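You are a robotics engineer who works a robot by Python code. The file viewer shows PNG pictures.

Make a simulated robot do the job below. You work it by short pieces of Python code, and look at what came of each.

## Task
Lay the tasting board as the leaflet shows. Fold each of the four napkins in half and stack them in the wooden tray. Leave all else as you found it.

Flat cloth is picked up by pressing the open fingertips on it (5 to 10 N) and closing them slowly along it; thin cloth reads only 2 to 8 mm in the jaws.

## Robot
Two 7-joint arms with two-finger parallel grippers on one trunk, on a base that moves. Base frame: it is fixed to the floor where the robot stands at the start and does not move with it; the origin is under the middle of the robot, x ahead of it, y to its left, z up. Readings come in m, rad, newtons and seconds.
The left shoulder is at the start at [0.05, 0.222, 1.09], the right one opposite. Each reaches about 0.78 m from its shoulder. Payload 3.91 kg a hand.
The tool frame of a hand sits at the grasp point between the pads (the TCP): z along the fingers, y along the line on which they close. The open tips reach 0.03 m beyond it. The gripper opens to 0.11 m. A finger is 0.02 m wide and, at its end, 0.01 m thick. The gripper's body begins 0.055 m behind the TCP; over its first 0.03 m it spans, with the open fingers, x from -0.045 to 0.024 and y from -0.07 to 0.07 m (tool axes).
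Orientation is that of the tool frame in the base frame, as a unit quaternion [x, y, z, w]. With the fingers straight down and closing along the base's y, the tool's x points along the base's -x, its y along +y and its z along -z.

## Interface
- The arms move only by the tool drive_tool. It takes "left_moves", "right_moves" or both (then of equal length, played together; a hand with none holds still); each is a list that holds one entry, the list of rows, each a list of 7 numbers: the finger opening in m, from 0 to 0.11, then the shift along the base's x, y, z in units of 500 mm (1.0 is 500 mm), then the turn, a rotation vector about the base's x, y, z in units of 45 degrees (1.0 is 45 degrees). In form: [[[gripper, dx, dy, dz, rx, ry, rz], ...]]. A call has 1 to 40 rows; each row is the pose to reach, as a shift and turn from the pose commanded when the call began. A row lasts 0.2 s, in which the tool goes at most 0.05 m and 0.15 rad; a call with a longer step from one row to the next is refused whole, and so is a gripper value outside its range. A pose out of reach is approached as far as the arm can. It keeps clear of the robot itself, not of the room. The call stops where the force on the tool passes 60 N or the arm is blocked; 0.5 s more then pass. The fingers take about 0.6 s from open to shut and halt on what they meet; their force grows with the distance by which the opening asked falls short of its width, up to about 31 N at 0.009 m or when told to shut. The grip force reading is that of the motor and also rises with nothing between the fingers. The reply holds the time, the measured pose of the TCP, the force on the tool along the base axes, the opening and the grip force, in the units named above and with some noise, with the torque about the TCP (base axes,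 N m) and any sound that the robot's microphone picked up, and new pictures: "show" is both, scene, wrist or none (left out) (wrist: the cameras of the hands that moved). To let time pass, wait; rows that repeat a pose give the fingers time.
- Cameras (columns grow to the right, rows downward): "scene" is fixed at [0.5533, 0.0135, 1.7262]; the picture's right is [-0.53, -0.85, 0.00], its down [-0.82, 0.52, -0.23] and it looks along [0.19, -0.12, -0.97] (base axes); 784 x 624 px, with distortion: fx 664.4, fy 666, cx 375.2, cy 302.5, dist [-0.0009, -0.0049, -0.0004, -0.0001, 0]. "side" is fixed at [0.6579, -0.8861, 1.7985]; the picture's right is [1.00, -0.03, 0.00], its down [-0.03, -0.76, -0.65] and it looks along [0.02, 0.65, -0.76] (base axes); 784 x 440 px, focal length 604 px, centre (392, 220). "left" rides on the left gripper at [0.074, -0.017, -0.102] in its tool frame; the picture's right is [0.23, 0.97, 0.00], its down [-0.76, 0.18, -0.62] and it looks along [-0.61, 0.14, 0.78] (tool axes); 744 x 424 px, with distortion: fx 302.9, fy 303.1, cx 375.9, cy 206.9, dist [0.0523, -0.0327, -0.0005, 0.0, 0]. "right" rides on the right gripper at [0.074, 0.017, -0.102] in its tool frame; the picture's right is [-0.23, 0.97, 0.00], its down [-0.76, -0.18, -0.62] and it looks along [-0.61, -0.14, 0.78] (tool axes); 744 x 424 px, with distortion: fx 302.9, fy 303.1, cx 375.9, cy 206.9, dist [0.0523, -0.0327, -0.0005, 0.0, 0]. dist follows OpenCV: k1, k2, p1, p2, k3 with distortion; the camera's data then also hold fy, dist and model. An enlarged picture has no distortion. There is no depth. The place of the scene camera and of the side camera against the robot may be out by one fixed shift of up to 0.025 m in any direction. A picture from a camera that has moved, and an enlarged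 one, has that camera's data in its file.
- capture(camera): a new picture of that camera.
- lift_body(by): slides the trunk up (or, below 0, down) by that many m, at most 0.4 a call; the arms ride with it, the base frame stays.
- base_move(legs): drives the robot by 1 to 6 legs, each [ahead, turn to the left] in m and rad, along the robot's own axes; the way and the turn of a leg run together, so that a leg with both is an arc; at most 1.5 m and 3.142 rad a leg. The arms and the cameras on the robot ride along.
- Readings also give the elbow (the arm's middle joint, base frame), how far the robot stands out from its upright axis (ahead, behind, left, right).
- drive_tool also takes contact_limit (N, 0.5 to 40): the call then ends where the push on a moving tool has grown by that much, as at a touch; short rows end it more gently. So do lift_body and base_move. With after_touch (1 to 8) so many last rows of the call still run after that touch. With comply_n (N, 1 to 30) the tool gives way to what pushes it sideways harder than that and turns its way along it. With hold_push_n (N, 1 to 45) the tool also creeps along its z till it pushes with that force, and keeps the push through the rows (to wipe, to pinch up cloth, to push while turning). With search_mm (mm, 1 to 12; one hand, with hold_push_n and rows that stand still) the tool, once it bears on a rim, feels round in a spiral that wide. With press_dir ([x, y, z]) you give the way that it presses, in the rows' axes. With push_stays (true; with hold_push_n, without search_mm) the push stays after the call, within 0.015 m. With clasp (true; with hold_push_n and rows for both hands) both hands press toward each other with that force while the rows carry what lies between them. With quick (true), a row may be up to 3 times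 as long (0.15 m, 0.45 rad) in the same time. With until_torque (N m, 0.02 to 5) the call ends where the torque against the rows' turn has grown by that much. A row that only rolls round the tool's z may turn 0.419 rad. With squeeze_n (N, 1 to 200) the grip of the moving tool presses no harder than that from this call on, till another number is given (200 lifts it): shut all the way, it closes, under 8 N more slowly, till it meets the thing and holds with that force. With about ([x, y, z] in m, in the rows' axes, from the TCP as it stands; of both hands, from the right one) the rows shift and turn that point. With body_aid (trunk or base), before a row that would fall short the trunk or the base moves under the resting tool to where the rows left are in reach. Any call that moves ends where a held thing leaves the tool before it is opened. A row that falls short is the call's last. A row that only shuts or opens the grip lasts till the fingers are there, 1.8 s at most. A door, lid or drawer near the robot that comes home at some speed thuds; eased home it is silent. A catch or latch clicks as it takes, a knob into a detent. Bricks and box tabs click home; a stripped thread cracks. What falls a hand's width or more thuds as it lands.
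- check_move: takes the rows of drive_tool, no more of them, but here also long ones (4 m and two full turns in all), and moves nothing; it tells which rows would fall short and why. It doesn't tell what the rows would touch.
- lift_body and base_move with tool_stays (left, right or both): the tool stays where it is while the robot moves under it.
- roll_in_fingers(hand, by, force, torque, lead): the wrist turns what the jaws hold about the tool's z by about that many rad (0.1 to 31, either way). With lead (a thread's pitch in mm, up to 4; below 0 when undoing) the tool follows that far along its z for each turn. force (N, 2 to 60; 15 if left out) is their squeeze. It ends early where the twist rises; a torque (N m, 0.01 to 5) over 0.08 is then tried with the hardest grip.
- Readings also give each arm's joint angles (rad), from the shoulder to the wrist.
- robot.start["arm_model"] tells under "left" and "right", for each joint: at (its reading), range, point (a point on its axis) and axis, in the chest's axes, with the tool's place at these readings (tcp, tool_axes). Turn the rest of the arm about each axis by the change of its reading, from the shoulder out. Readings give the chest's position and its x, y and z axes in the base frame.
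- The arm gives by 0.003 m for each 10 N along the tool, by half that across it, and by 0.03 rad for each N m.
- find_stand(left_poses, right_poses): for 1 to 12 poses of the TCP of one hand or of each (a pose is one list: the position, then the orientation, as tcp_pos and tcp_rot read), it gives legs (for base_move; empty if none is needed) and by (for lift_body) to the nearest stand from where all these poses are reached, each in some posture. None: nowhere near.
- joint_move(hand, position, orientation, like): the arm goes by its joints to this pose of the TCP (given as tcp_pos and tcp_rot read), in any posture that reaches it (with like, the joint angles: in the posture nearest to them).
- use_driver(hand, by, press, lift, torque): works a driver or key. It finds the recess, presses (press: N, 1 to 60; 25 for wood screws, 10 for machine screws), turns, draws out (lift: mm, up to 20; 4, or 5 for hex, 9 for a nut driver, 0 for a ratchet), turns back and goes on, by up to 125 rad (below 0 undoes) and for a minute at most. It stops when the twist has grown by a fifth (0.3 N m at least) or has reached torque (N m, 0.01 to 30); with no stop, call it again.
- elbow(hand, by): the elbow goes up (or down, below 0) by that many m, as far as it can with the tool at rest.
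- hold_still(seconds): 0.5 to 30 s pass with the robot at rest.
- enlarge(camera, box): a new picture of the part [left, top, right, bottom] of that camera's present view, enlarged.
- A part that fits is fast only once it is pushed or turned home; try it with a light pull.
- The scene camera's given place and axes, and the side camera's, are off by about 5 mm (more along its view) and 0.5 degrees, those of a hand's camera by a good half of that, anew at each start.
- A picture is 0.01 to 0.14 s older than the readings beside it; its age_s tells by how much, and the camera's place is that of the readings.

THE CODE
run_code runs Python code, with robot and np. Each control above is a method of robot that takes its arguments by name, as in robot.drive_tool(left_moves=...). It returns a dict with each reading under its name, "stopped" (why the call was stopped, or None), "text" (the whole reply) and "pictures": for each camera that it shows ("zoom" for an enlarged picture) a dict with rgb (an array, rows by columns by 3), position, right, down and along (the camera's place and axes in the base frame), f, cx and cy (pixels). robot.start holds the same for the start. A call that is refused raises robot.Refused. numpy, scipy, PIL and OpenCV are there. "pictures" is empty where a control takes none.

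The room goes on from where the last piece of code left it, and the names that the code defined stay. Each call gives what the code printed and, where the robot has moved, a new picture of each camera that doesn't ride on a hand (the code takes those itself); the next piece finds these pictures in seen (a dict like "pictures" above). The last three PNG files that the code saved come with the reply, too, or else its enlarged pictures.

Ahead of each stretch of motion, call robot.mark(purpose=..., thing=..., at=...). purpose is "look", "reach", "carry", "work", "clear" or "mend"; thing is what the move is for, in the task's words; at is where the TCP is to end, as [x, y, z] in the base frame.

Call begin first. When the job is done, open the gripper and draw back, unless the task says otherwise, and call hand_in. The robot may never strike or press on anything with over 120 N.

Request:
begin()

```text
The code runs in /workdir/runs/start0.
time_s: 0.0
left_tcp_pos: [0.4378, 0.1245, 0.9662]
left_tcp_rot: [0.0, 1.0, 0.0, 0.0]
left_contact_force: [0.0, 0.0, 0.0]
left_ft_torque: [0.0, 0.0, 0.0]
left_grip_width: 0.1099
left_gripper_force: 0.1
left_joint angles: [1.33, 0.518, -1.035, 1.754, 1.424, -2.011, 1.145]
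left_elbow: [0.312, 0.355, 1.036]
right_tcp_pos: [0.3763, -0.274, 1.048]
right_tcp_rot: [0.0, 1.0, 0.0, 0.0]
right_contact_force: [0.0, 0.0, 0.0]
right_ft_torque: [0.0, 0.0, 0.0]
right_grip_width: 0.1099
right_gripper_force: 0.0
right_joint angles: [-0.36, 2.314, 0.538, 1.95, -0.904, 1.382, -2.492]
right_elbow: [0.14, -0.434, 1.28]
trunk travel left (down, up): [-0.332, 0.15]
robot x, y, heading: [-0.0025, -0.0002, 0.0]
stands out: [0.48, 0.29, 0.42, 0.51]
chest position: [0.0, -0.0, 1.0901]
chest axes: [[1.0, 0.0, 0.0], [0.0, 1.0, 0.0], [0.0, 0.0, 1.0]]
at 0 s; pictures: scene, side
```

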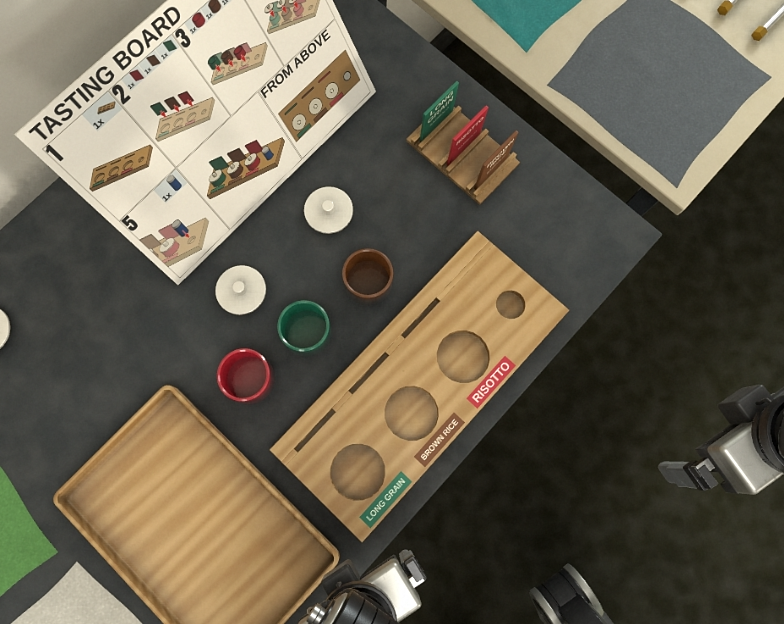

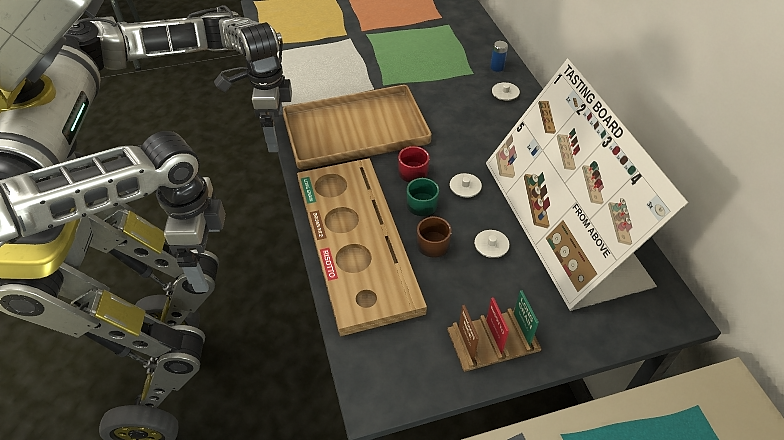

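```python
import PIL.Image as I, cv2
print({k:(v if k not in('pictures','arm_model') else None) for k,v in robot.start.items()})
for k,v in robot.start['pictures'].items(): print(k,{a:b for a,b in v.items() if a!='rgb'})
print(robot.start['arm_model'])
def save(p,n): I.fromarray(p['rgb'] if isinstance(p,dict) else p).save(n)
def zoom(cam,box,n):
    r=robot.enlarge(camera=cam,box=box); p=r['pictures']['zoom']; save(p,n); return p
z1=zoom('scene',[0,0,390,300],'z1.png')
z2=zoom('side',[470,50,700,320],'z2.png')
print(z1['rgb'].shape,{a:b for a,b in z1.items() if a!='rgb'})
```

```text
{'stopped': None, 'text': 'time_s: 0.0\nleft_tcp_pos: [0.4378, 0.1245, 0.9662]\nleft_tcp_rot: [0.0, 1.0, 0.0, 0.0]\nleft_contact_force: [0.0, 0.0, 0.0]\nleft_ft_torque: [0.0, 0.0, 0.0]\nleft_grip_width: 0.1099\nleft_gripper_force: 0.1\nleft_joint angles: [1.33, 0.518, -1.035, 1.754, 1.424, -2.011, 1.145]\nleft_elbow: [0.312, 0.355, 1.036]\nright_tcp_pos: [0.3763, -0.274, 1.048]\nright_tcp_rot: [0.0, 1.0, 0.0, 0.0]\nright_contact_force: [0.0, 0.0, 0.0]\nright_ft_torque: [0.0, 0.0, 0.0]\nright_grip_width: 0.1099\nright_gripper_force: 0.0\nright_joint angles: [-0.36, 2.314, 0.538, 1.95, -0.904, 1.382, -2.492]\nright_elbow: [0.14, -0.434, 1.28]\ntrunk travel left (down, up): [-0.332, 0.15]\nrobot x, y, heading: [-0.0025, -0.0002, 0.0]\nstands out: [0.48, 0.29, 0.42, 0.51]\nchest position: [0.0, -0.0, 1.0901]\nchest axes: [[1.0, 0.0, 0.0], [0.0, 1.0, 0.0], [0.0, 0.0, 1.0]]', 'time_s': 0.0, 'left_tcp_pos': [0.4378, 0.1245, 0.9662], 'left_tcp_rot': [0.0, 1.0, 0.0, 0.0], 'left_contact_force': [0.0, 0.0, 0.0], 'left_ft_torque': [0.0, 0.0, 0.0], 'left_grip_width': 0.1099, 'left_gripper_force': 0.1, 'left_joint angles': [1.33, 0.518, -1.035, 1.754, 1.424, -2.011, 1.145], 'left_elbow': [0.312, 0.355, 1.036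], 'right_tcp_pos': [0.3763, -0.274, 1.048], 'right_tcp_rot': [0.0, 1.0, 0.0, 0.0], 'right_contact_force': [0.0, 0.0, 0.0], 'right_ft_torque': [0.0, 0.0, 0.0], 'right_grip_width': 0.1099, 'right_gripper_force': 0.0, 'right_joint angles': [-0.36, 2.314, 0.538, 1.95, -0.904, 1.382, -2.492], 'right_elbow': [0.14, -0.434, 1.28], 'trunk travel left (down, up)': [-0.332, 0.15], 'robot x, y, heading': [-0.0025, -0.0002, 0.0], 'stands out': [0.48, 0.29, 0.42, 0.51], 'chest position': [0.0, -0.0, 1.0901], 'chest axes': [[1.0, 0.0, 0.0], [0.0, 1.0, 0.0], [0.0, 0.0, 1.0]], 'pictures': None, 'arm_model': None}
scene {'position': array([0.5533, 0.0135, 1.7262]), 'right': array([-0.5344, -0.8453,  0.    ]), 'down': array([-0.8232,  0.5204, -0.2272]), 'along': array([ 0.192 , -0.1214, -0.9738]), 'f': 664.4, 'cx': 375.2, 'cy': 302.5, 'fy': 666.0, 'dist': array([-0.0009, -0.0049, -0.0004, -0.0001,  0.    ]), 'model': 'radial', 'age_s': 0.091}
right {'position': array([ 0.3019, -0.2572,  1.1502]), 'right': array([0.2277, 0.9738, 0.0018]), 'down': array([ 0.7612, -0.1791,  0.6234]), 'along': array([ 0.6073, -0.1406, -0.7819]), 'f': 302.9, 'cx': 375.9, 'cy': 206.9, 'fy': 303.1, 'dist': array([ 0.0523, -0.0327, -0.0005,  0.    ,  0.    ]), 'model': 'radial', 'age_s': 0.091}
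left {'position': array([0.3641, 0.1077, 1.0688]), 'right': array([-2.261e-01,  9.742e-01,  8.000e-04]), 'down': array([0.7616, 0.1762, 0.6237]), 'along': array([ 0.6074,  0.1416, -0.7817]), 'f': 302.9, 'cx': 375.9, 'cy': 206.9, 'fy': 303.1, 'dist': array([ 0.0523, -0.0327, -0.0005,  0.    ,  0.    ]), 'model': 'radial', 'age_s': 0.091}
side {'position': array([ 0.6579, -0.8861,  1.7985]), 'right': array([ 0.9994, -0.0347,  0.    ]), 'down': array([-0.0265, -0.7632, -0.6456]), 'along': array([ 0.0224,  0.6452, -0.7637]), 'f': 604.4, 'cx': 392.0, 'cy': 220.0, 'age_s': 0.083}
{'left': {'at': [1.33012, 0.51889, -1.03498, 1.75353, 1.42471, -2.0101, 1.14494], 'range': [[-1.15192, 2.96706], [-0.40143, 2.56563], [-2.56563, 2.56563], [0.03491, 2.51327], [-2.86234, 2.86234], [-2.00713, 2.00713], [-3.00197, 3.00197]], 'point': [[0.05, 0.1578, 0.0], [0.05, 0.2222, 0.0], [0.1253, 0.2665, -0.0185], [0.3117, 0.3549, -0.0537], [0.3647, 0.2859, -0.0171], [0.4378, 0.1245, 0.0661], [0.4378, 0.1245, 0.0111]], 'axis': [[0.0, -1.0, 0.0], [0.2383, 0.0, 0.9712], [-0.8434, -0.4959, 0.207], [0.041, -0.4434, -0.8954], [-0.3735, 0.8244, -0.4253], [-0.9109, -0.4127, 0.0001], [0.0, 0.0001, 1.0]], 'slides': [False, False, False, False, False, False, False], 'tcp': [0.4378, 0.1245, -0.1239], 'tool_axes': [[-1.0, 0.0005, 0.0], [0.0005, 1.0, -0.0001], [0.0, -0.0001, -1.0]]}, 'right': {'at': [-0.35971, 2.31483, 0.53843, 1.94936, -0.90321, 1.38213, -2.49163], 'range': [[-1.15192, 2.96706], [-0.40143, 2.56563], [-2.56563, 2.56563], [0.03491, 2.51327], [-2.86234, 2.86234], [-2.00713, 2.00713], [-3.00197, 3.00197]], 'point': [[0.05, -0.1578, 0.0], [0.05, -0.2222, 0.0], [0.0713, -0.2879, 0.0566], [0.1397, -0.4343, 0.1897], [0.2231, -0.3906, 0.1846], [0.3762, -0.2741, 0.148], [0.3763, -0.2741, 0.093]], 'axis':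 [[0.0, -1.0, 0.0], [-0.936, 0.0, 0.352], [0.2384, -0.7358, 0.6339], [-0.2576, 0.5814, 0.7717], [0.782, 0.5946, -0.187], [-0.6052, 0.7961, 0.0004], [0.0002, 0.0007, -1.0]], 'slides': [False, False, False, False, False, False, False], 'tcp': [0.3763, -0.274, -0.042], 'tool_axes': [[-1.0, 0.0, -0.0002], [0.0, 1.0, 0.0007], [0.0002, 0.0007, -1.0]]}}
(630, 784, 3) {'position': array([0.5533, 0.0135, 1.7262]), 'right': array([-0.5344, -0.8453,  0.    ]), 'down': array([-0.8232,  0.5204, -0.2272]), 'along': array([ 0.192 , -0.1214, -0.9738]), 'f': 1333.9, 'cx': 754.2, 'cy': 620.4, 'age_s': 0.091}
at 0 s; pictures: z1.png, z2.png
```

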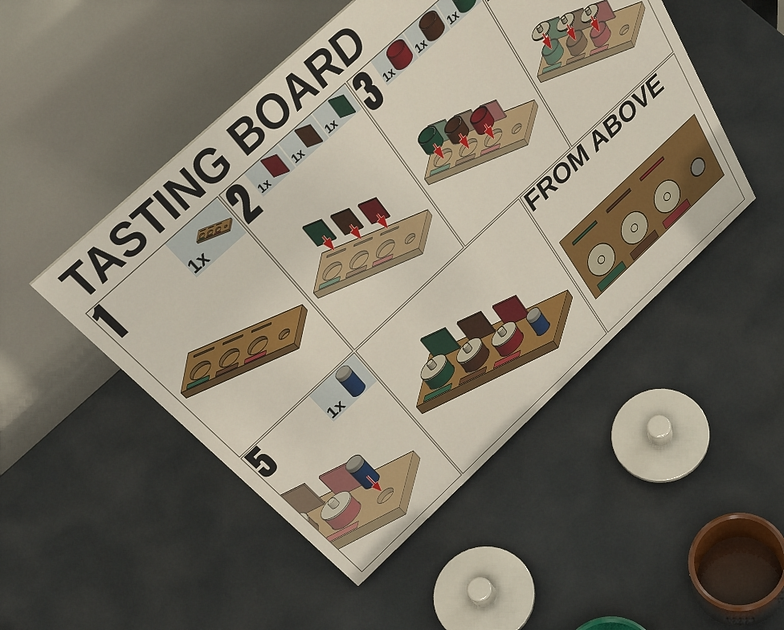

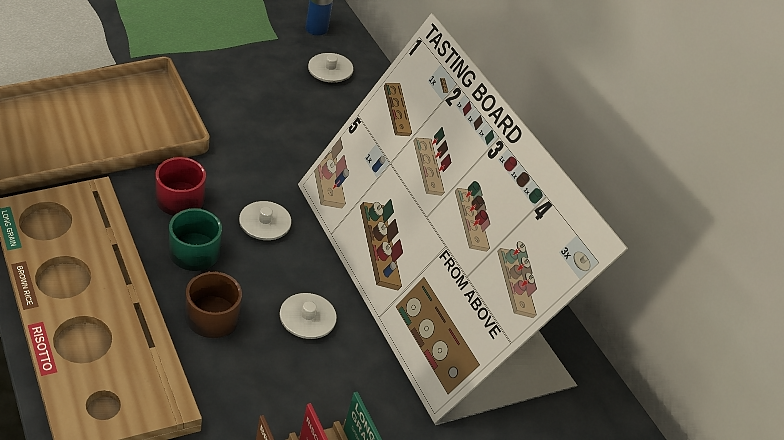

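```python
save(robot.start['pictures']['left'],'l.png');save(robot.start['pictures']['right'],'r.png')
z=zoom('scene',[390,60,550,220],'z1.png')
```

```text
at 0 s; pictures: l.png, r.png, z1.png
```

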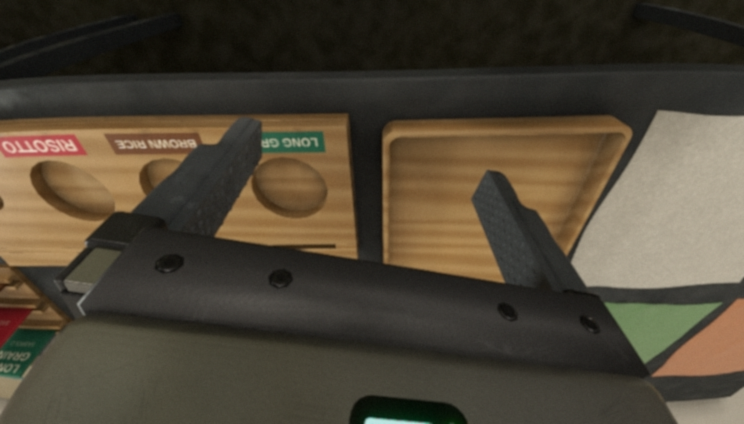

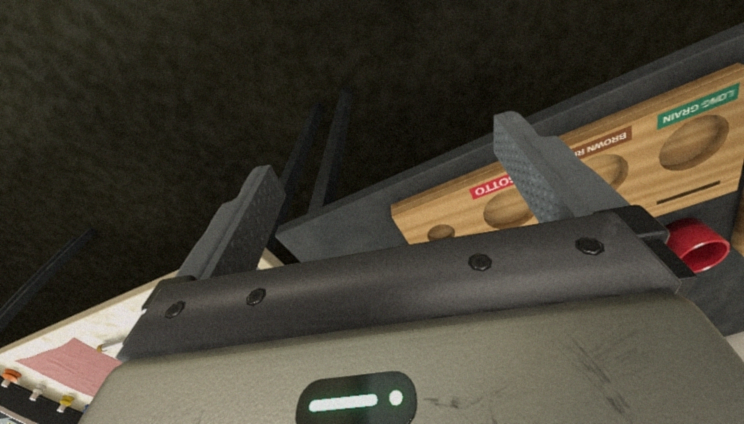

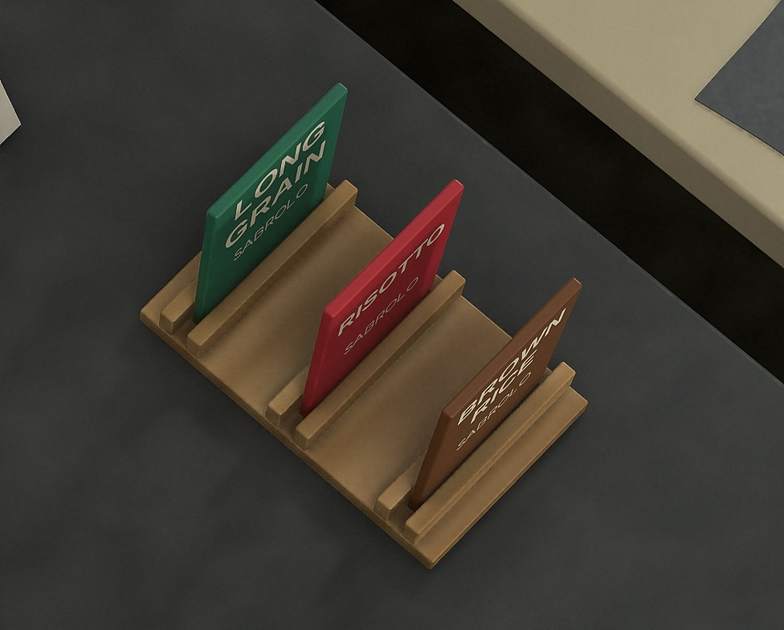

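```python
z=zoom('scene',[190,30,380,210],'z1.png');z=zoom('scene',[80,40,260,190],'z2.png');z=zoom('side',[420,270,570,380],'z3.png')
```

```text
at 0 s; pictures: z1.png, z2.png, z3.png
```

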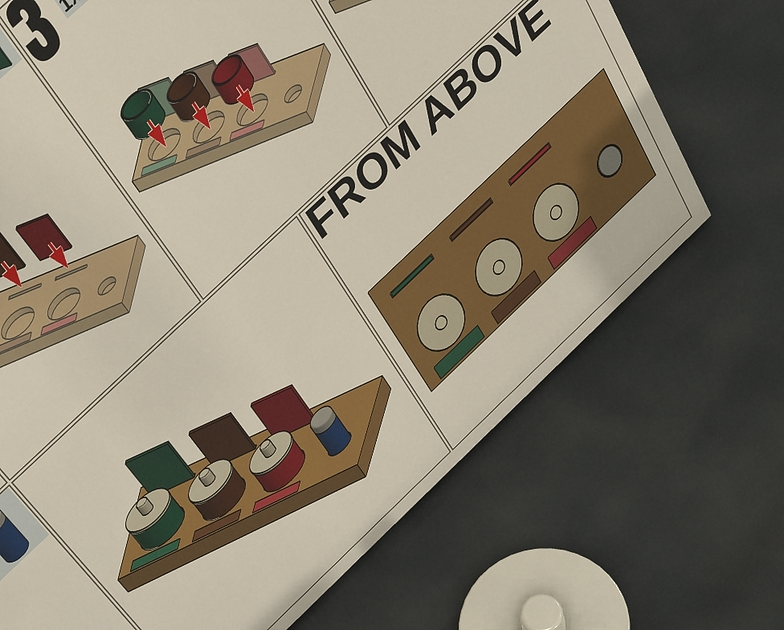

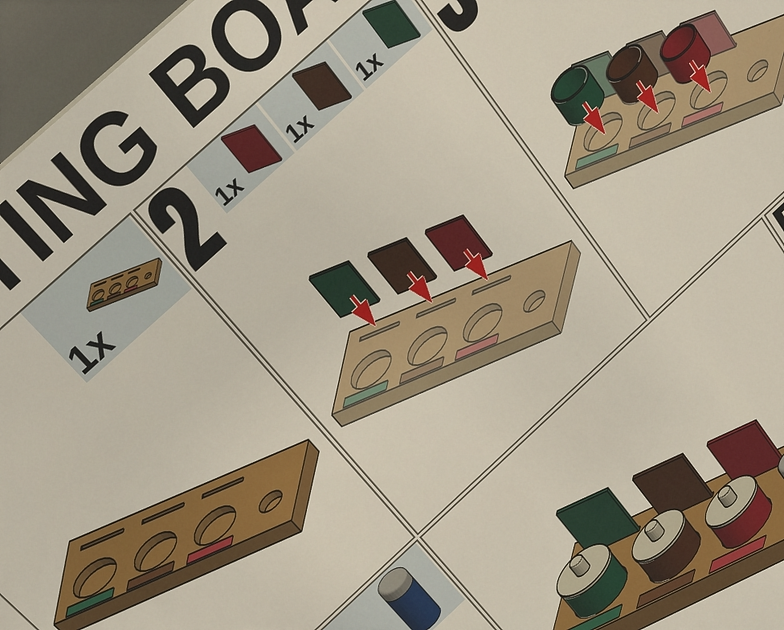

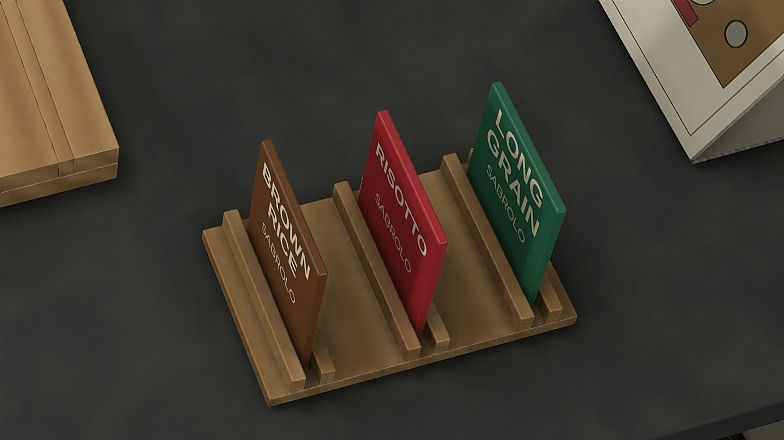

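```python
from scipy.spatial.transform import Rotation as R
from scipy.optimize import least_squares
np.set_printoptions(precision=4,suppress=True)
def ray(p,uv):
    u,v=uv; fy=p.get('fy',p['f'])
    if 'dist' in p and p['dist'] is not None:
        K=np.array([[p['f'],0,p['cx']],[0,fy,p['cy']],[0,0,1.]])
        x,y=cv2.undistortPointsIter(np.array([[[u,v]]],float),K,np.array(p['dist'],float),None,None,(3,50,1e-9))[0,0]
    else: x,y=(u-p['cx'])/p['f'],(v-p['cy'])/fy
    d=x*np.array(p['right'])+y*np.array(p['down'])+np.array(p['along'])
    return np.array(p['position'],float),d/np.linalg.norm(d)
def proj(p,X):
    X=np.atleast_2d(np.array(X,float))-np.array(p['position'])
    z=X@np.array(p['along']); x=X@np.array(p['right'])/z; y=X@np.array(p['down'])/z
    if 'dist' in p and p['dist'] is not None:
        k1,k2,p1,p2,k3=p['dist']; r2=x*x+y*y; f=1+k1*r2+k2*r2**2+k3*r2**3
        x,y=x*f+2*p1*x*y+p2*(r2+2*x*x), y*f+p1*(r2+2*y*y)+2*p2*x*y
    return np.c_[p['cx']+p['f']*x,p['cy']+p.get('fy',p['f'])*y].squeeze()
def onz(p,uv,z):
    o,d=ray(p,uv); return o+d*(z-o[2])/d[2]
def tri(*obs):
    A=np.zeros((3,3));b=np.zeros(3);L=[]
    for p,uv in obs:
        o,d=ray(p,uv);M=np.eye(3)-np.outer(d,d);A+=M;b+=M@o;L.append((o,M))
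    X=np.linalg.solve(A,b)
    return X,[round(float(np.linalg.norm(M@(X-o))),4) for o,M in L]
P0=robot.start['pictures']
zA=zoom('scene',[260,220,580,550],'z1.png'); zB=zoom('side',[270,130,530,350],'z2.png')
zC=zoom('side',[200,0,540,180],'z3.png')
```

```text
at 0 s; pictures: z1.png, z2.png, z3.png
```

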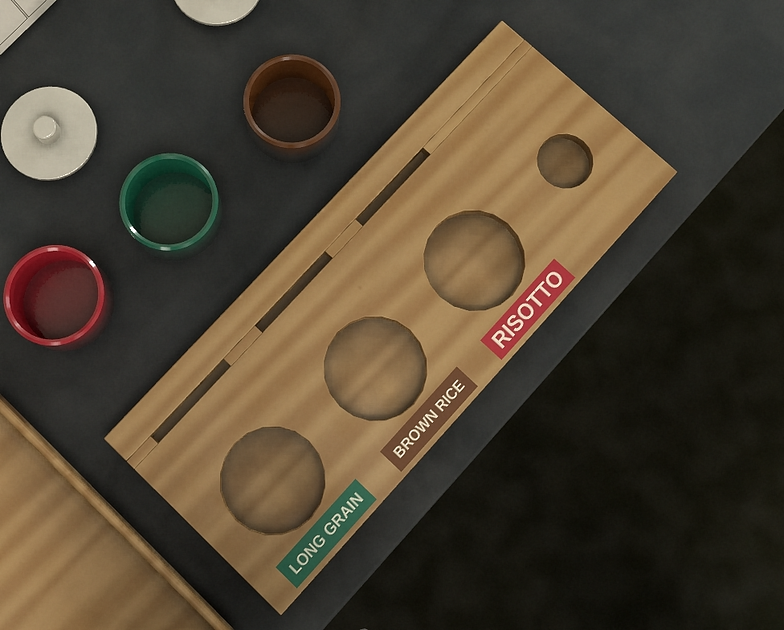

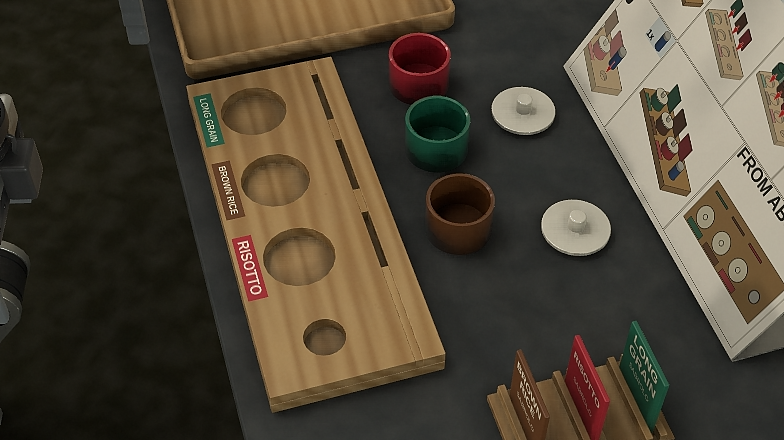

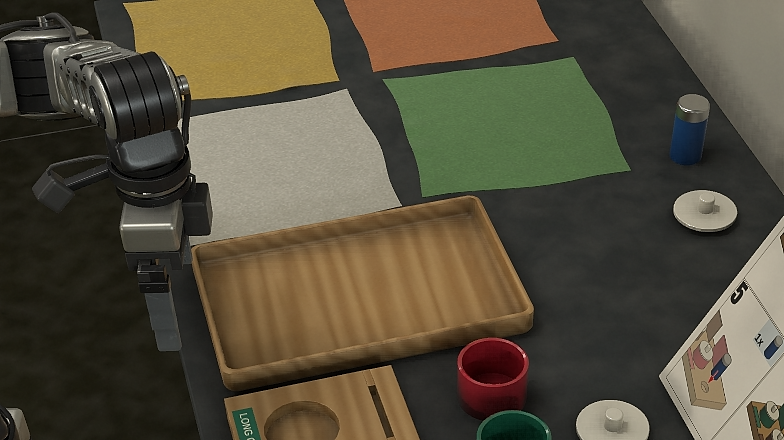

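```python
pairs={'b_nearL':((282,614),(187,86)),'b_farL':((105,438),(331,57)),'b_farR':((501,21),(445,354)),'b_nearR':((677,172),(271,399)),
'hG':((272.5,480),(253.5,111)),'hB':((375.5,368.5),(275.5,180)),'hR':((474.5,260),(299,256.5)),'hS':((565,160.5),(324.5,337)),
'bowlR':((53.5,295.5),(420,53)),'bowlG':((169,201.5),(437.5,118.5)),'bowlB':((292,101.5),(460.5,198.5)),'lid1top':((44,127),(524.5,98))}
for k,(a,b) in pairs.items(): print(k,*tri((zA,a),(zB,b)))
zl=zoom('left',[0,80,372,290],'z1.png');zr=zoom('right',[372,40,744,290],'z2.png')
```

```text
b_nearL [0.4754 0.0837 0.8238] [0.0024, 0.0024]
b_farL [0.6389 0.1263 0.8221] [0.0021, 0.0021]
b_farR [ 0.7431 -0.2786  0.8224] [0.001, 0.001]
b_nearR [ 0.5795 -0.3213  0.8229] [0.0018, 0.0018]
hG [0.5523 0.0428 0.823 ] [0.0018, 0.0018]
hB [ 0.5784 -0.0586  0.8231] [0.002, 0.002]
hR [ 0.6044 -0.1604  0.8237] [0.0015, 0.0015]
hS [ 0.6295 -0.257   0.8244] [0.0013, 0.0013]
bowlR [0.7398 0.1051 0.8452] [0.0024, 0.0024]
bowlG [0.7534 0.003  0.8455] [0.0018, 0.0018]
bowlB [ 0.7691 -0.1095  0.8458] [0.002, 0.002]
lid1top [0.8553 0.0517 0.8231] [0.0017, 0.0017]
at 0 s; pictures: z1.png, z2.png
```

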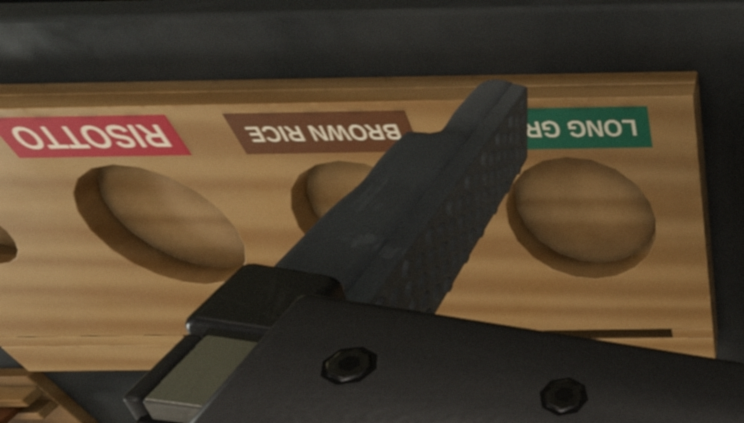

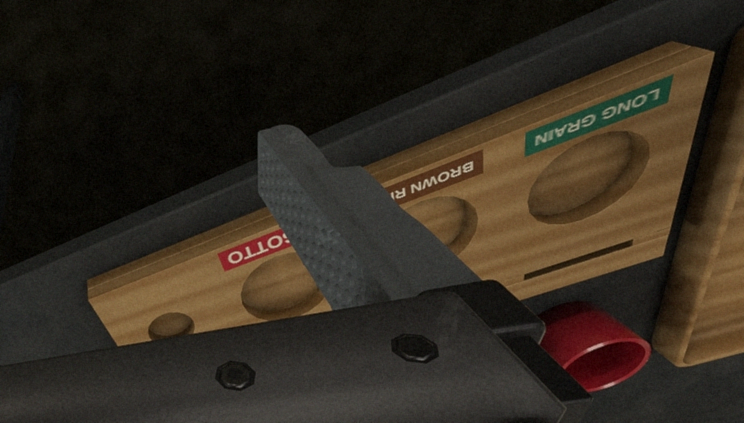

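```python
zA1=zoom('scene',[265,400,425,550],'z1.png'); zA2=zoom('scene',[335,330,495,480],'z2.png'); zA3=zoom('scene',[395,225,580,415],'z3.png')
```

```text
at 0 s; pictures: z1.png, z2.png, z3.png
```

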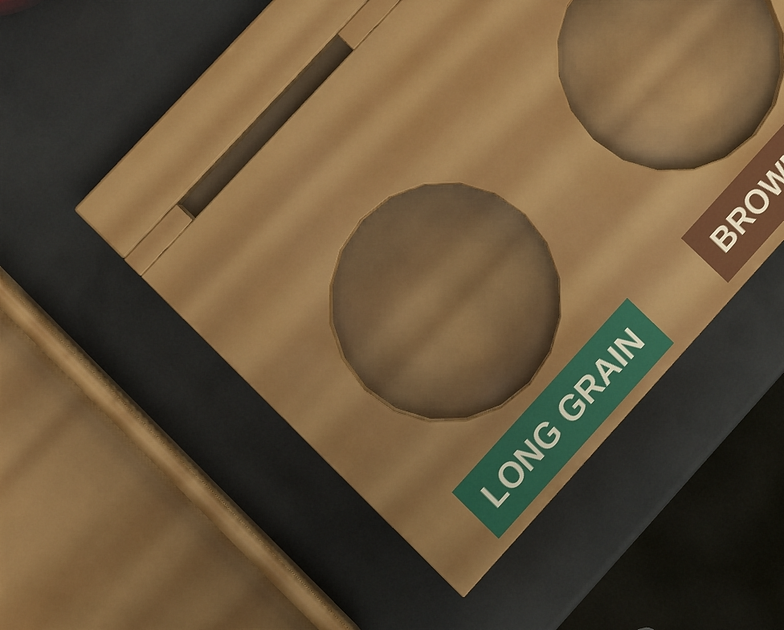

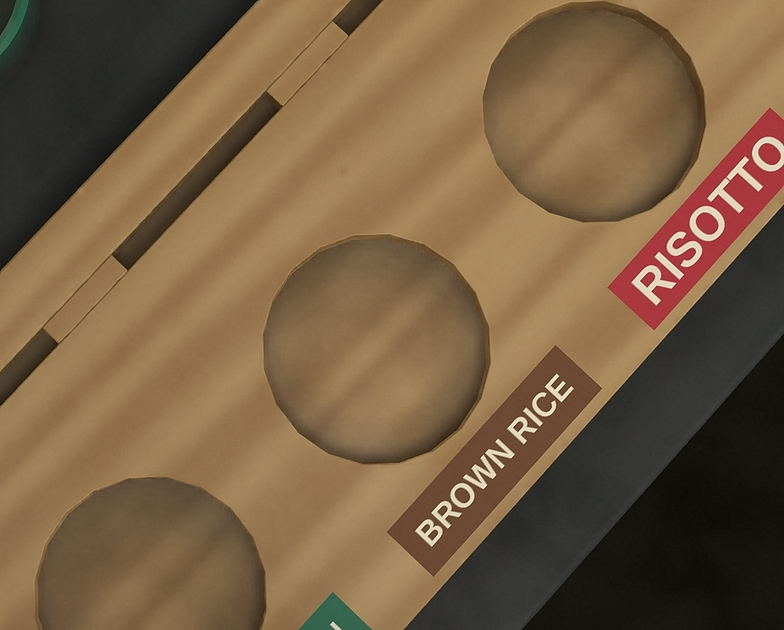

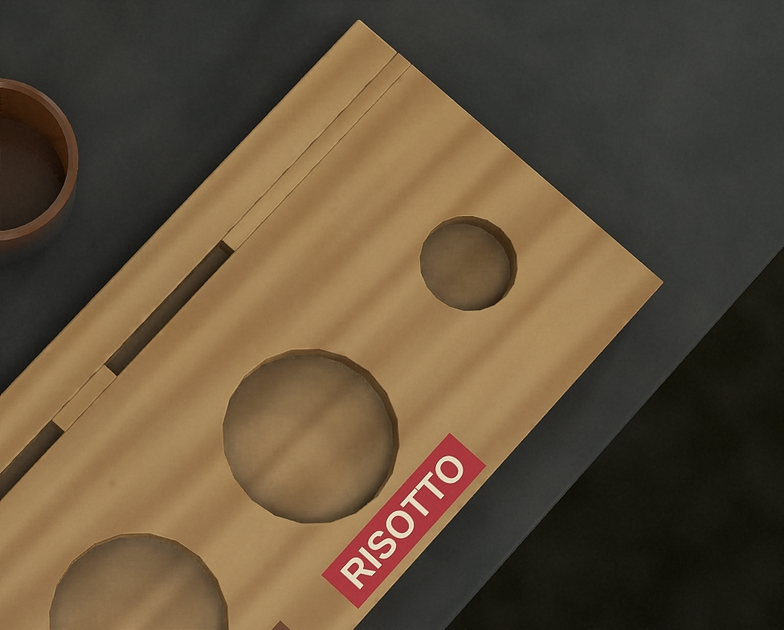

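```python
zB1=zoom('side',[250,130,410,225],'z1.png'); zB2=zoom('side',[290,195,450,285],'z2.png'); zB3=zoom('side',[300,250,460,340],'z3.png')
```

```text
at 0 s; pictures: z1.png, z2.png, z3.png
```

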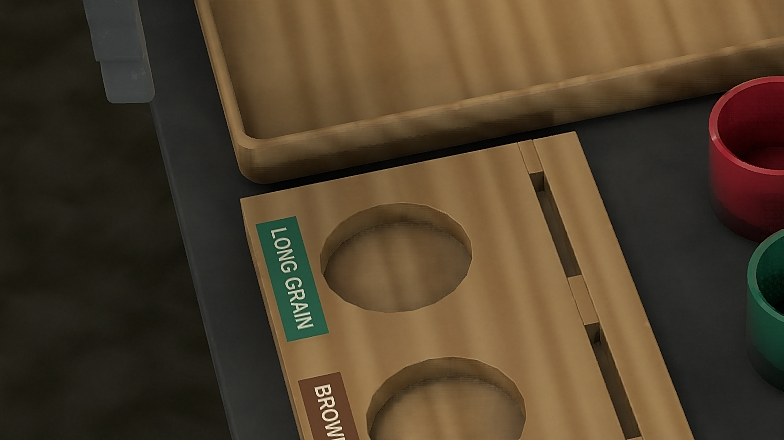

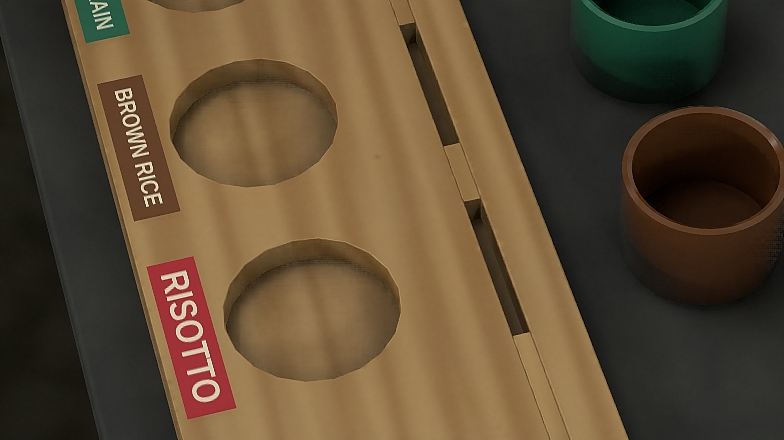

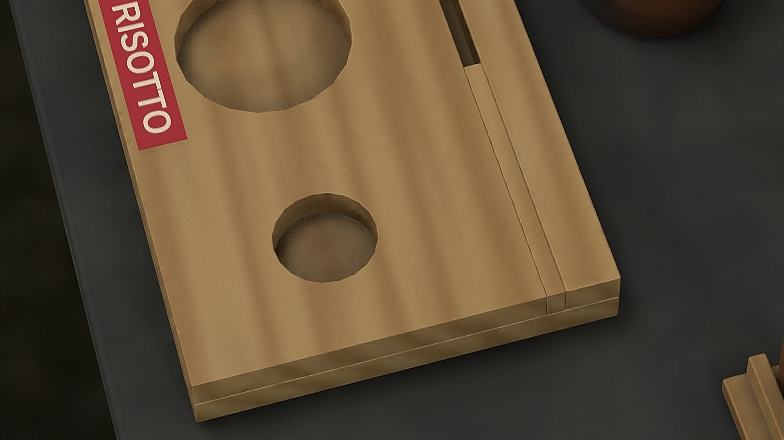

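```python
OBS=[]  # (name, cam, pic, uv, sigma_px)
def add(cam,p,d,s=1.5):
    q={k:v for k,v in p.items() if k!='rgb'}
    for k,uv in d.items(): OBS.append((k,cam,q,uv,s))
add('scene',zA1,dict(gNL=(498,538),gFL=(452,492),gFR=(627,298),gNR=(673,343),NL=(465,598),FL=(75,209),sgFL=(178,203),sgNL=(194,218),sgFR=(338,34),sgNR=(354,50)))
add('scene',zA2,dict(bNL=(434,576),bFL=(387,532),bFR=(556,345),bNR=(602,388),sbFL=(112,254),sbNL=(128,270),sbFR=(266,91),sbNR=(282,106)))
add('scene',zA3,dict(rNL=(358,608),rFL=(322,576),rFR=(450,433),rNR=(486,465),FR=(359,19),NR=(663,282),srFL=(105,364),srNL=(117,376),srFR=(223,239),srNR=(235,251)))
add('side',zB1,dict(gNL=(256,223),gFL=(296,216),gFR=(328,333),gNR=(287,341),NL=(240,198),FL=(575,131),sgNL=(528,174),sgFL=(543,171),sgNR=(567,278),sgFR=(582,275)))
add('side',zB2,dict(bNL=(97,83),bFL=(142,74),bFR=(180,211),bNR=(134,221),rNL=(147,266),rFL=(193,256),rFR=(236,408),rNR=(187,419),sbNL=(398,26),sbFL=(415,23),sbNR=(443,146),sbFR=(460,143),srNL=(463,202),srFL=(481,199),srNR=(512,336),srFR=(529,332)))
add('side',zB3,dict(FR=(620,279),NR=(192,386)))
add('left',zl,dict(gNL=(648,107),gFL=(651,148),bNL=(405,111),bNR=(223,114),bFR=(245,153),rNL=(166,116),rFL=(191,155),rFR=(20,157),NL=(695,95),sgNL=(671,329),sgFL=(672,337)))
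add('right',zr,dict(gNL=(672,75),gFL=(667,102),gFR=(525,156),gNR=(526,132),bNL=(479,149),bFL=(483,173),rNR=(218,253),rFR=(224,271),NL=(714,51),FL=(664,255),NR=(88,298),sgNL=(633,240),sgFL=(632,246),sgNR=(524,274),sgFR=(524,280)))
CAMS=['scene','side','left','right']
CAL={c:np.zeros(6) for c in CAMS}; CAL['s']=np.zeros(3)
def cor(p,cam,cal=None):
    cal=cal or CAL; q=dict(p); M=np.c_[p['right'],p['down'],p['along']]; c=cal[cam]
    q['position']=np.array(p['position'])+M@c[:3]+(cal['s'] if cam in('scene','side') else 0)
    M=M@R.from_rotvec(c[3:]).as_matrix(); q['right'],q['down'],q['along']=M.T
    return q
PLANE=set(o[0] for o in OBS); KNOWN={}
def BA(verbose=True):
    names=sorted(set(o[0] for o in OBS)); X0=[]
    for n in names:
        ob=[(cor(o[2],o[1]),o[3]) for o in OBS if o[0]==n]
        X0.append(KNOWN[n][0] if n in KNOWN else tri(*ob)[0] if len(ob)>1 else onz(*ob[0],0.82))
    def unp(x):
        cal={c:x[6*i:6*i+6] for i,c in enumerate(CAMS)}; cal['s']=x[24:27]
        return cal,x[27],dict(zip(names,x[28:].reshape(-1,3)))
    def res(x):
        cal,zb,X=unp(x); r=[]; cache={}
        for n,c,p,uv,s in OBS:
            if id(p) not in cache: cache[id(p)]=cor(p,c,cal)
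            r+=list((proj(cache[id(p)],X[n])-uv)/s)
        for c in CAMS:
            k=1 if c in('scene','side') else .55
            r+=list(cal[c][:3]/(np.array([.003,.003,.005])*k))+list(cal[c][3:]/(0.006*k))
        r+=list(cal['s']/.012)
        r+=[(X[n][2]-zb)/.0003 for n in names if n in PLANE]
        for n in KNOWN:
            if n in X: r+=list((X[n]-KNOWN[n][0])/KNOWN[n][1])
        return np.array(r)
    x0=np.r_[np.concatenate([CAL[c] for c in CAMS]),CAL['s'],0.82,np.ravel(X0)]
    s=least_squares(res,x0,loss='soft_l1',f_scale=2,x_scale=0.001)
    cal,zb,X=unp(s.x); CAL.update(cal)
    r=s.fun[:2*len(OBS)].reshape(-1,2)
    sd=np.sqrt(np.diag(np.linalg.inv(s.jac.T@s.jac)))
    if verbose:
        print('rms',np.sqrt((r**2).mean()),'zb',zb,'+-',sd[27]); print(cal); print('pt sd',sd[28:].reshape(-1,3).mean(0))
        for o,e in zip(OBS,r):
            if np.abs(e).max()>2: print('  out',o[0],o[1],e)
    return X,zb
PT,ZB=BA()
for k in PT: print(k,PT[k])
```

```text
rms 0.38413607680938133 zb 0.8252036111533568 +- 0.0025875981320569144
{'scene': array([-0.0014,  0.0001, -0.0005,  0.0017, -0.0029,  0.0023]), 'side': array([-0.0008,  0.0002, -0.0004,  0.0017,  0.0006, -0.003 ]), 'left': array([-0.0003, -0.0013,  0.0008,  0.0008,  0.0014, -0.0027]), 'right': array([ 0.0003,  0.0012, -0.0009,  0.0008, -0.0028,  0.0021]), 's': array([-0.0037,  0.0198,  0.0016])}
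pt sd [0.0024 0.0016 0.0026]
  out bNL right [ 2.0444 -0.0064]
FL [0.6369 0.1493 0.8252]
FR [ 0.7412 -0.2569  0.8252]
NL [0.4725 0.1072 0.8251]
NR [ 0.5771 -0.2987  0.8251]
bFL [ 0.5269 -0.0076  0.8252]
bFR [ 0.5465 -0.0853  0.8253]
bNL [ 0.5078 -0.0128  0.8252]
bNR [ 0.5276 -0.0898  0.8252]
gFL [0.5009 0.0937 0.8253]
gFR [0.5205 0.0168 0.8252]
gNL [0.482  0.0891 0.8252]
gNR [0.5015 0.0121 0.8252]
rFL [ 0.5526 -0.1094  0.8253]
rFR [ 0.5726 -0.1865  0.8251]
rNL [ 0.534  -0.114   0.8252]
rNR [ 0.5535 -0.1913  0.8252]
sbFL [0.6472 0.0193 0.8252]
sbFR [ 0.6654 -0.051   0.8252]
sbNL [0.64   0.0177 0.8252]
sbNR [ 0.6583 -0.0527  0.8252]
sgFL [0.621  0.1208 0.8252]
sgFR [0.6392 0.0504 0.8252]
sgNL [0.6142 0.119  0.8253]
sgNR [0.6321 0.0487 0.8252]
srFL [ 0.6734 -0.0823  0.8252]
srFR [ 0.6913 -0.153   0.8253]
srNL [ 0.6661 -0.0838  0.8252]
srNR [ 0.6843 -0.1545  0.8252]
at 0 s; pictures: none, as the robot has not moved
```

```python
zK=zoom('scene',[400,70,535,205],'z1.png'); zK2=zoom('side',[430,285,565,375],'z2.png'); zW=zoom('side',[385,135,545,270],'z3.png')
```

```text
at 0 s; pictures: z1.png, z2.png, z3.png
```

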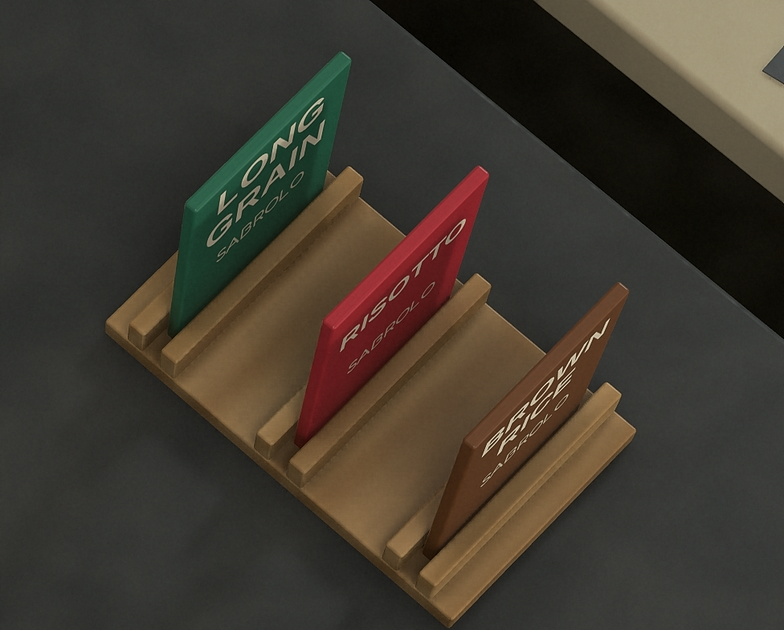

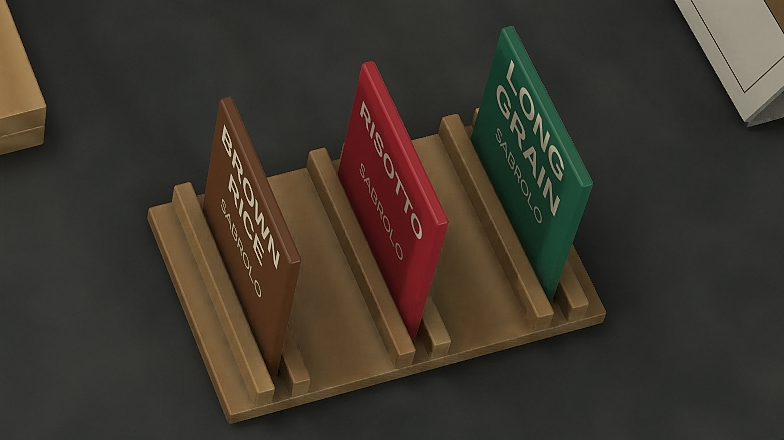

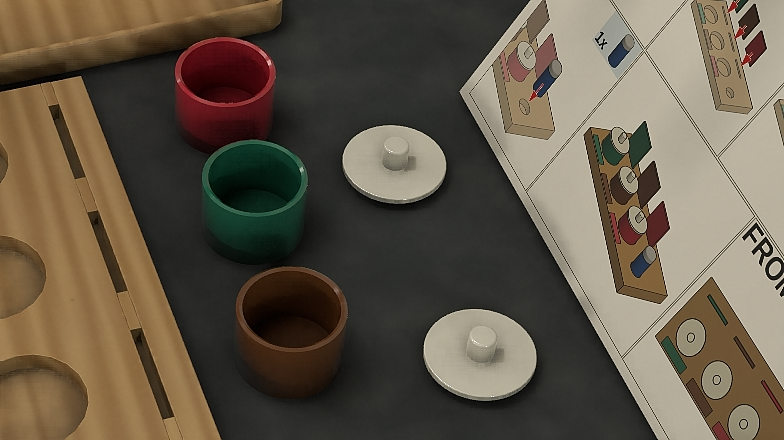

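```python
zW1=zoom('scene',[200,255,350,410],'z1.png'); zW2=zoom('scene',[285,175,415,310],'z2.png'); zS=zoom('side',[440,30,570,110],'z3.png')
```

```text
at 0 s; pictures: z1.png, z2.png, z3.png
```

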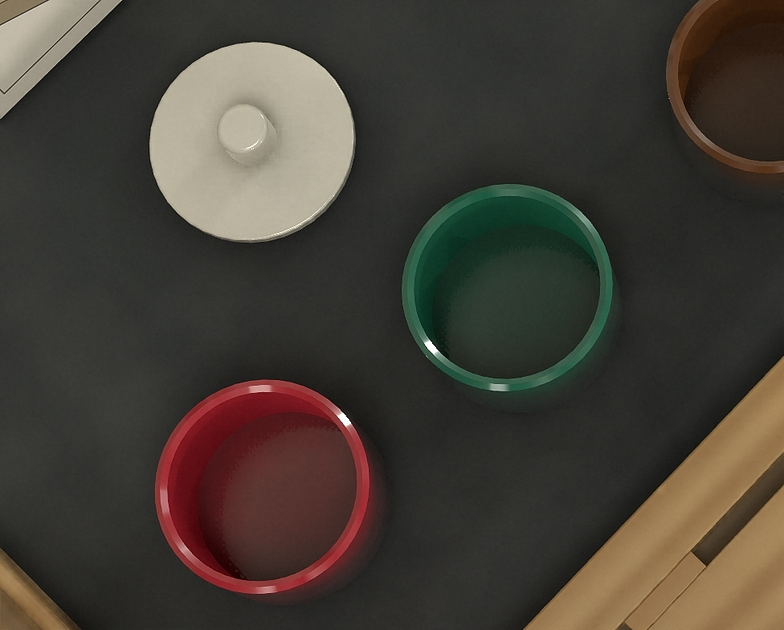

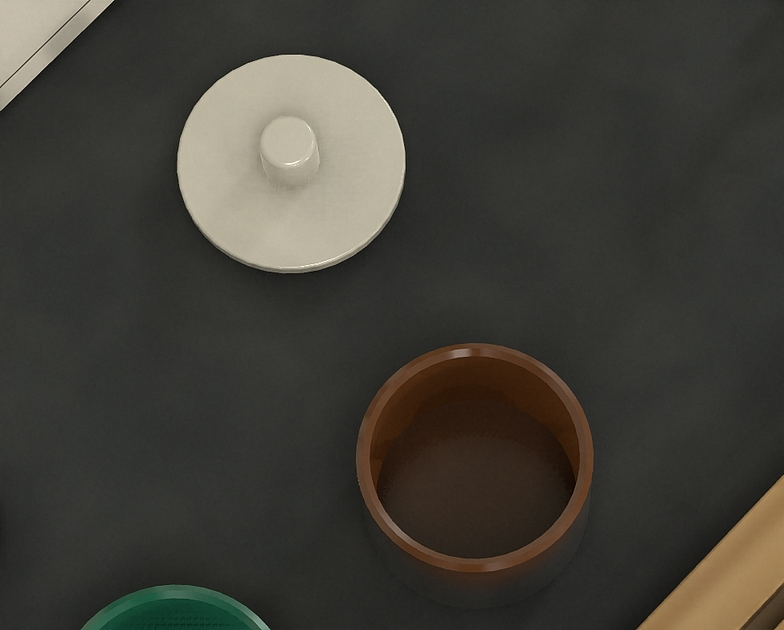

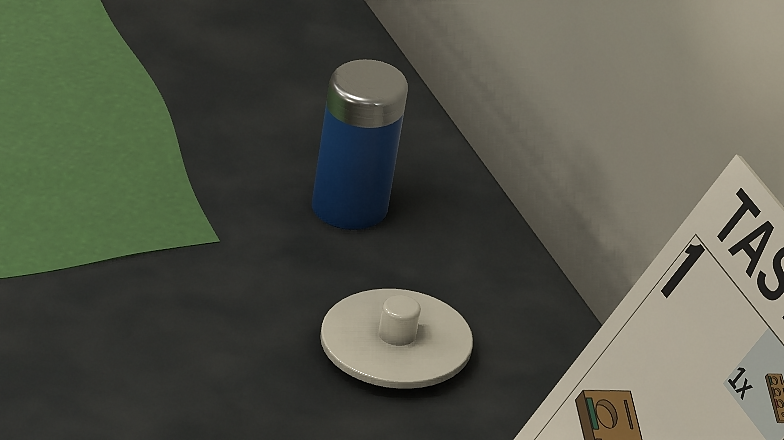

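```python
SC=lambda p:cor(p,'scene'); SD=lambda p:cor(p,'side')
def T(pa,a,pb,b): return tri((SC(pa),a),(SD(pb),b))
card={}
for k,(aL,bL,aR,bR) in dict(G=((191,204),(507,28),(346,55),(587,183)),R=((330,321),(367,63),(484,170),(442,222)),B=((470,441),(226,98),(623,287),(295,262))).items():
    L,e1=T(zK,aL,zK2,bL);Rr,e2=T(zK,aR,zK2,bR);d=L-Rr
    card[k]=((L+Rr)/2,np.degrees(np.arctan2(-d[0],d[1])));print(k,L,Rr,e1,e2,np.linalg.norm(d),card[k])
print('rack nearL top',T(zK,(449,620),zK2,(148,210)),'nearR top',T(zK,(636,431),zK2,(228,416)))
print('rack nearR bottom', onz(SD(zK2),(231,423),0.80))
def circ(p,pts,z):
    X=np.array([onz(p,u,z) for u in pts])[:,:2]; A=np.c_[2*X,np.ones(len(X))]; s=np.linalg.lstsq(A,(X**2).sum(1),rcond=None)[0]
    return s[:2],2*np.sqrt(s[2]+s[:2]@s[:2])
bowl={}
for k,(pa,a,b) in dict(R=(zW1,(262.5,486.5),(225.5,72)),G=(zW1,(507.5,287.5),(254.5,178.5)),B=(zW2,(475,457.5),(292,309))).items():
    bowl[k]=T(pa,a,zW,b)[0];print(k,T(pa,a,zW,b))
print('bowl dia',circ(SC(zW1),[(155,488),(370,485),(262,379),(262,594)],bowl['R'][2]),circ(SC(zW1),[(168,488),(357,485),(262,392),(262,581)],bowl['R'][2]))
print('lid1 knob',T(zW1,(242.5,128),zW,(396,145)),'disc',T(zW1,(252,140.5),zW,(394.5,162)))
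print('lid2 knob',T(zW2,(288,141),zW,(482,336)),'disc',T(zW2,(291.5,161),zW,(480,352.5)))
print('lid dia',circ(SC(zW1),[(150,143),(354,139),(252,42),(252,240)],0.811),'knob',circ(SC(zW1),[(218,129),(267,128),(242,104),(242,152)],0.826))
for k,(p,pts) in dict(G=(zA1,[(330,303),(561,303),(446,183),(446,422)]),B=(zA2,[(263,350),(490,350),(377,234),(377,464)]),R=(zA3,[(223,436),(399,436),(311,349),(311,523)]),S=(zA3,[(420,263),(517,263),(469,215),(469,311)])).items(): print('hole',k,circ(SC(p),pts,ZB))
# board thickness
def vert(p,top,uvb):
    o,d=ray(p,uvb); t=((top[:2]-o[:2])@d[:2])/(d[:2]@d[:2]); return o+t*d
print('board bottom',vert(SD(zB3),PT['NR'],(198,422)),vert(SD(zB3),PT['FR'],(618,315)),'mid',vert(SD(zB3),PT['NR'],(195,405)))
print('green napkin corner',T(P0['scene'],(57,552),zS,(219,241)), 'white corner',T(P0['scene'],(77,562),zC,(401,206)))
print('table corner',T(P0['scene'],(661,235),P0['side'],(349,441)))
```

```text
G [ 0.9071 -0.2697  0.8915] [ 0.9236 -0.3358  0.8918] [0.0002, 0.0002] [0.0002, 0.0002] 0.06816360595481992 (array([ 0.9154, -0.3028,  0.8917]), np.float64(14.006622746720739))
R [ 0.8536 -0.2833  0.8916] [ 0.8702 -0.3494  0.8912] [0.0002, 0.0002] [0.0002, 0.0002] 0.06816474381380307 (array([ 0.8619, -0.3163,  0.8914]), np.float64(14.13763434140723))
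B [ 0.8005 -0.2964  0.8913] [ 0.8172 -0.3628  0.8901] [0.0, 0.0] [0.0001, 0.0001] 0.0684200941092383 (array([ 0.8089, -0.3296,  0.8907]), np.float64(14.131370980426036))
rack nearL top (array([ 0.7795, -0.2908,  0.8038]), [0.0003, 0.0003]) nearR top (array([ 0.8005, -0.3776,  0.8047]), [0.0002, 0.0002])
rack nearR bottom [ 0.8019 -0.3782  0.8   ]
R (array([0.7379, 0.127 , 0.8468]), [0.0003, 0.0003])
G (array([0.7516, 0.0254, 0.8465]), [0.0001, 0.0001])
B (array([ 0.7674, -0.0875,  0.8469]), [0.0003, 0.0003])
bowl dia (array([0.7379, 0.1268]), np.float64(0.07032275834779896)) (array([0.7378, 0.1269]), np.float64(0.06181599329877729))
lid1 knob (array([0.8533, 0.0734, 0.8257]), [0.0001, 0.0001]) disc (array([0.8537, 0.0737, 0.8084]), [0.0002, 0.0002])
lid2 knob (array([ 0.889 , -0.0958,  0.8258]), [0.0002, 0.0002]) disc (array([ 0.8896, -0.0957,  0.8086]), [0.0001, 0.0001])
lid dia (array([0.8527, 0.0734]), np.float64(0.07152220602387044)) knob (array([0.8533, 0.0734]), np.float64(0.01700962944898885))
hole G (array([0.5502, 0.0654]), np.float64(0.07252402799857378))
hole B (array([ 0.5765, -0.0361]), np.float64(0.07258988680059737))
hole R (array([ 0.6025, -0.1378]), np.float64(0.07243807319405579))
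hole S (array([ 0.6275, -0.2345]), np.float64(0.04105271678692846))
board bottom [ 0.5778 -0.2986  0.7975] [ 0.7416 -0.257   0.7985] mid [ 0.5775 -0.2987  0.8104]
green napkin corner (array([0.7856, 0.4124, 0.8673]), [0.1191, 0.1191]) white corner (array([0.6508, 0.4408, 0.7978]), [0.0002, 0.0002])
table corner (array([ 0.5967, -0.4931,  0.7917]), [0.0004, 0.0004])
at 0 s; pictures: none, as the robot has not moved
```

```python
zR=zoom('side',[0,0,400,440],'z1.png'); zN=zoom('side',[240,0,480,110],'z2.png'); zT=zoom('scene',[0,370,350,624],'z3.png')
```

```text
at 0 s; pictures: z1.png, z2.png, z3.png
```

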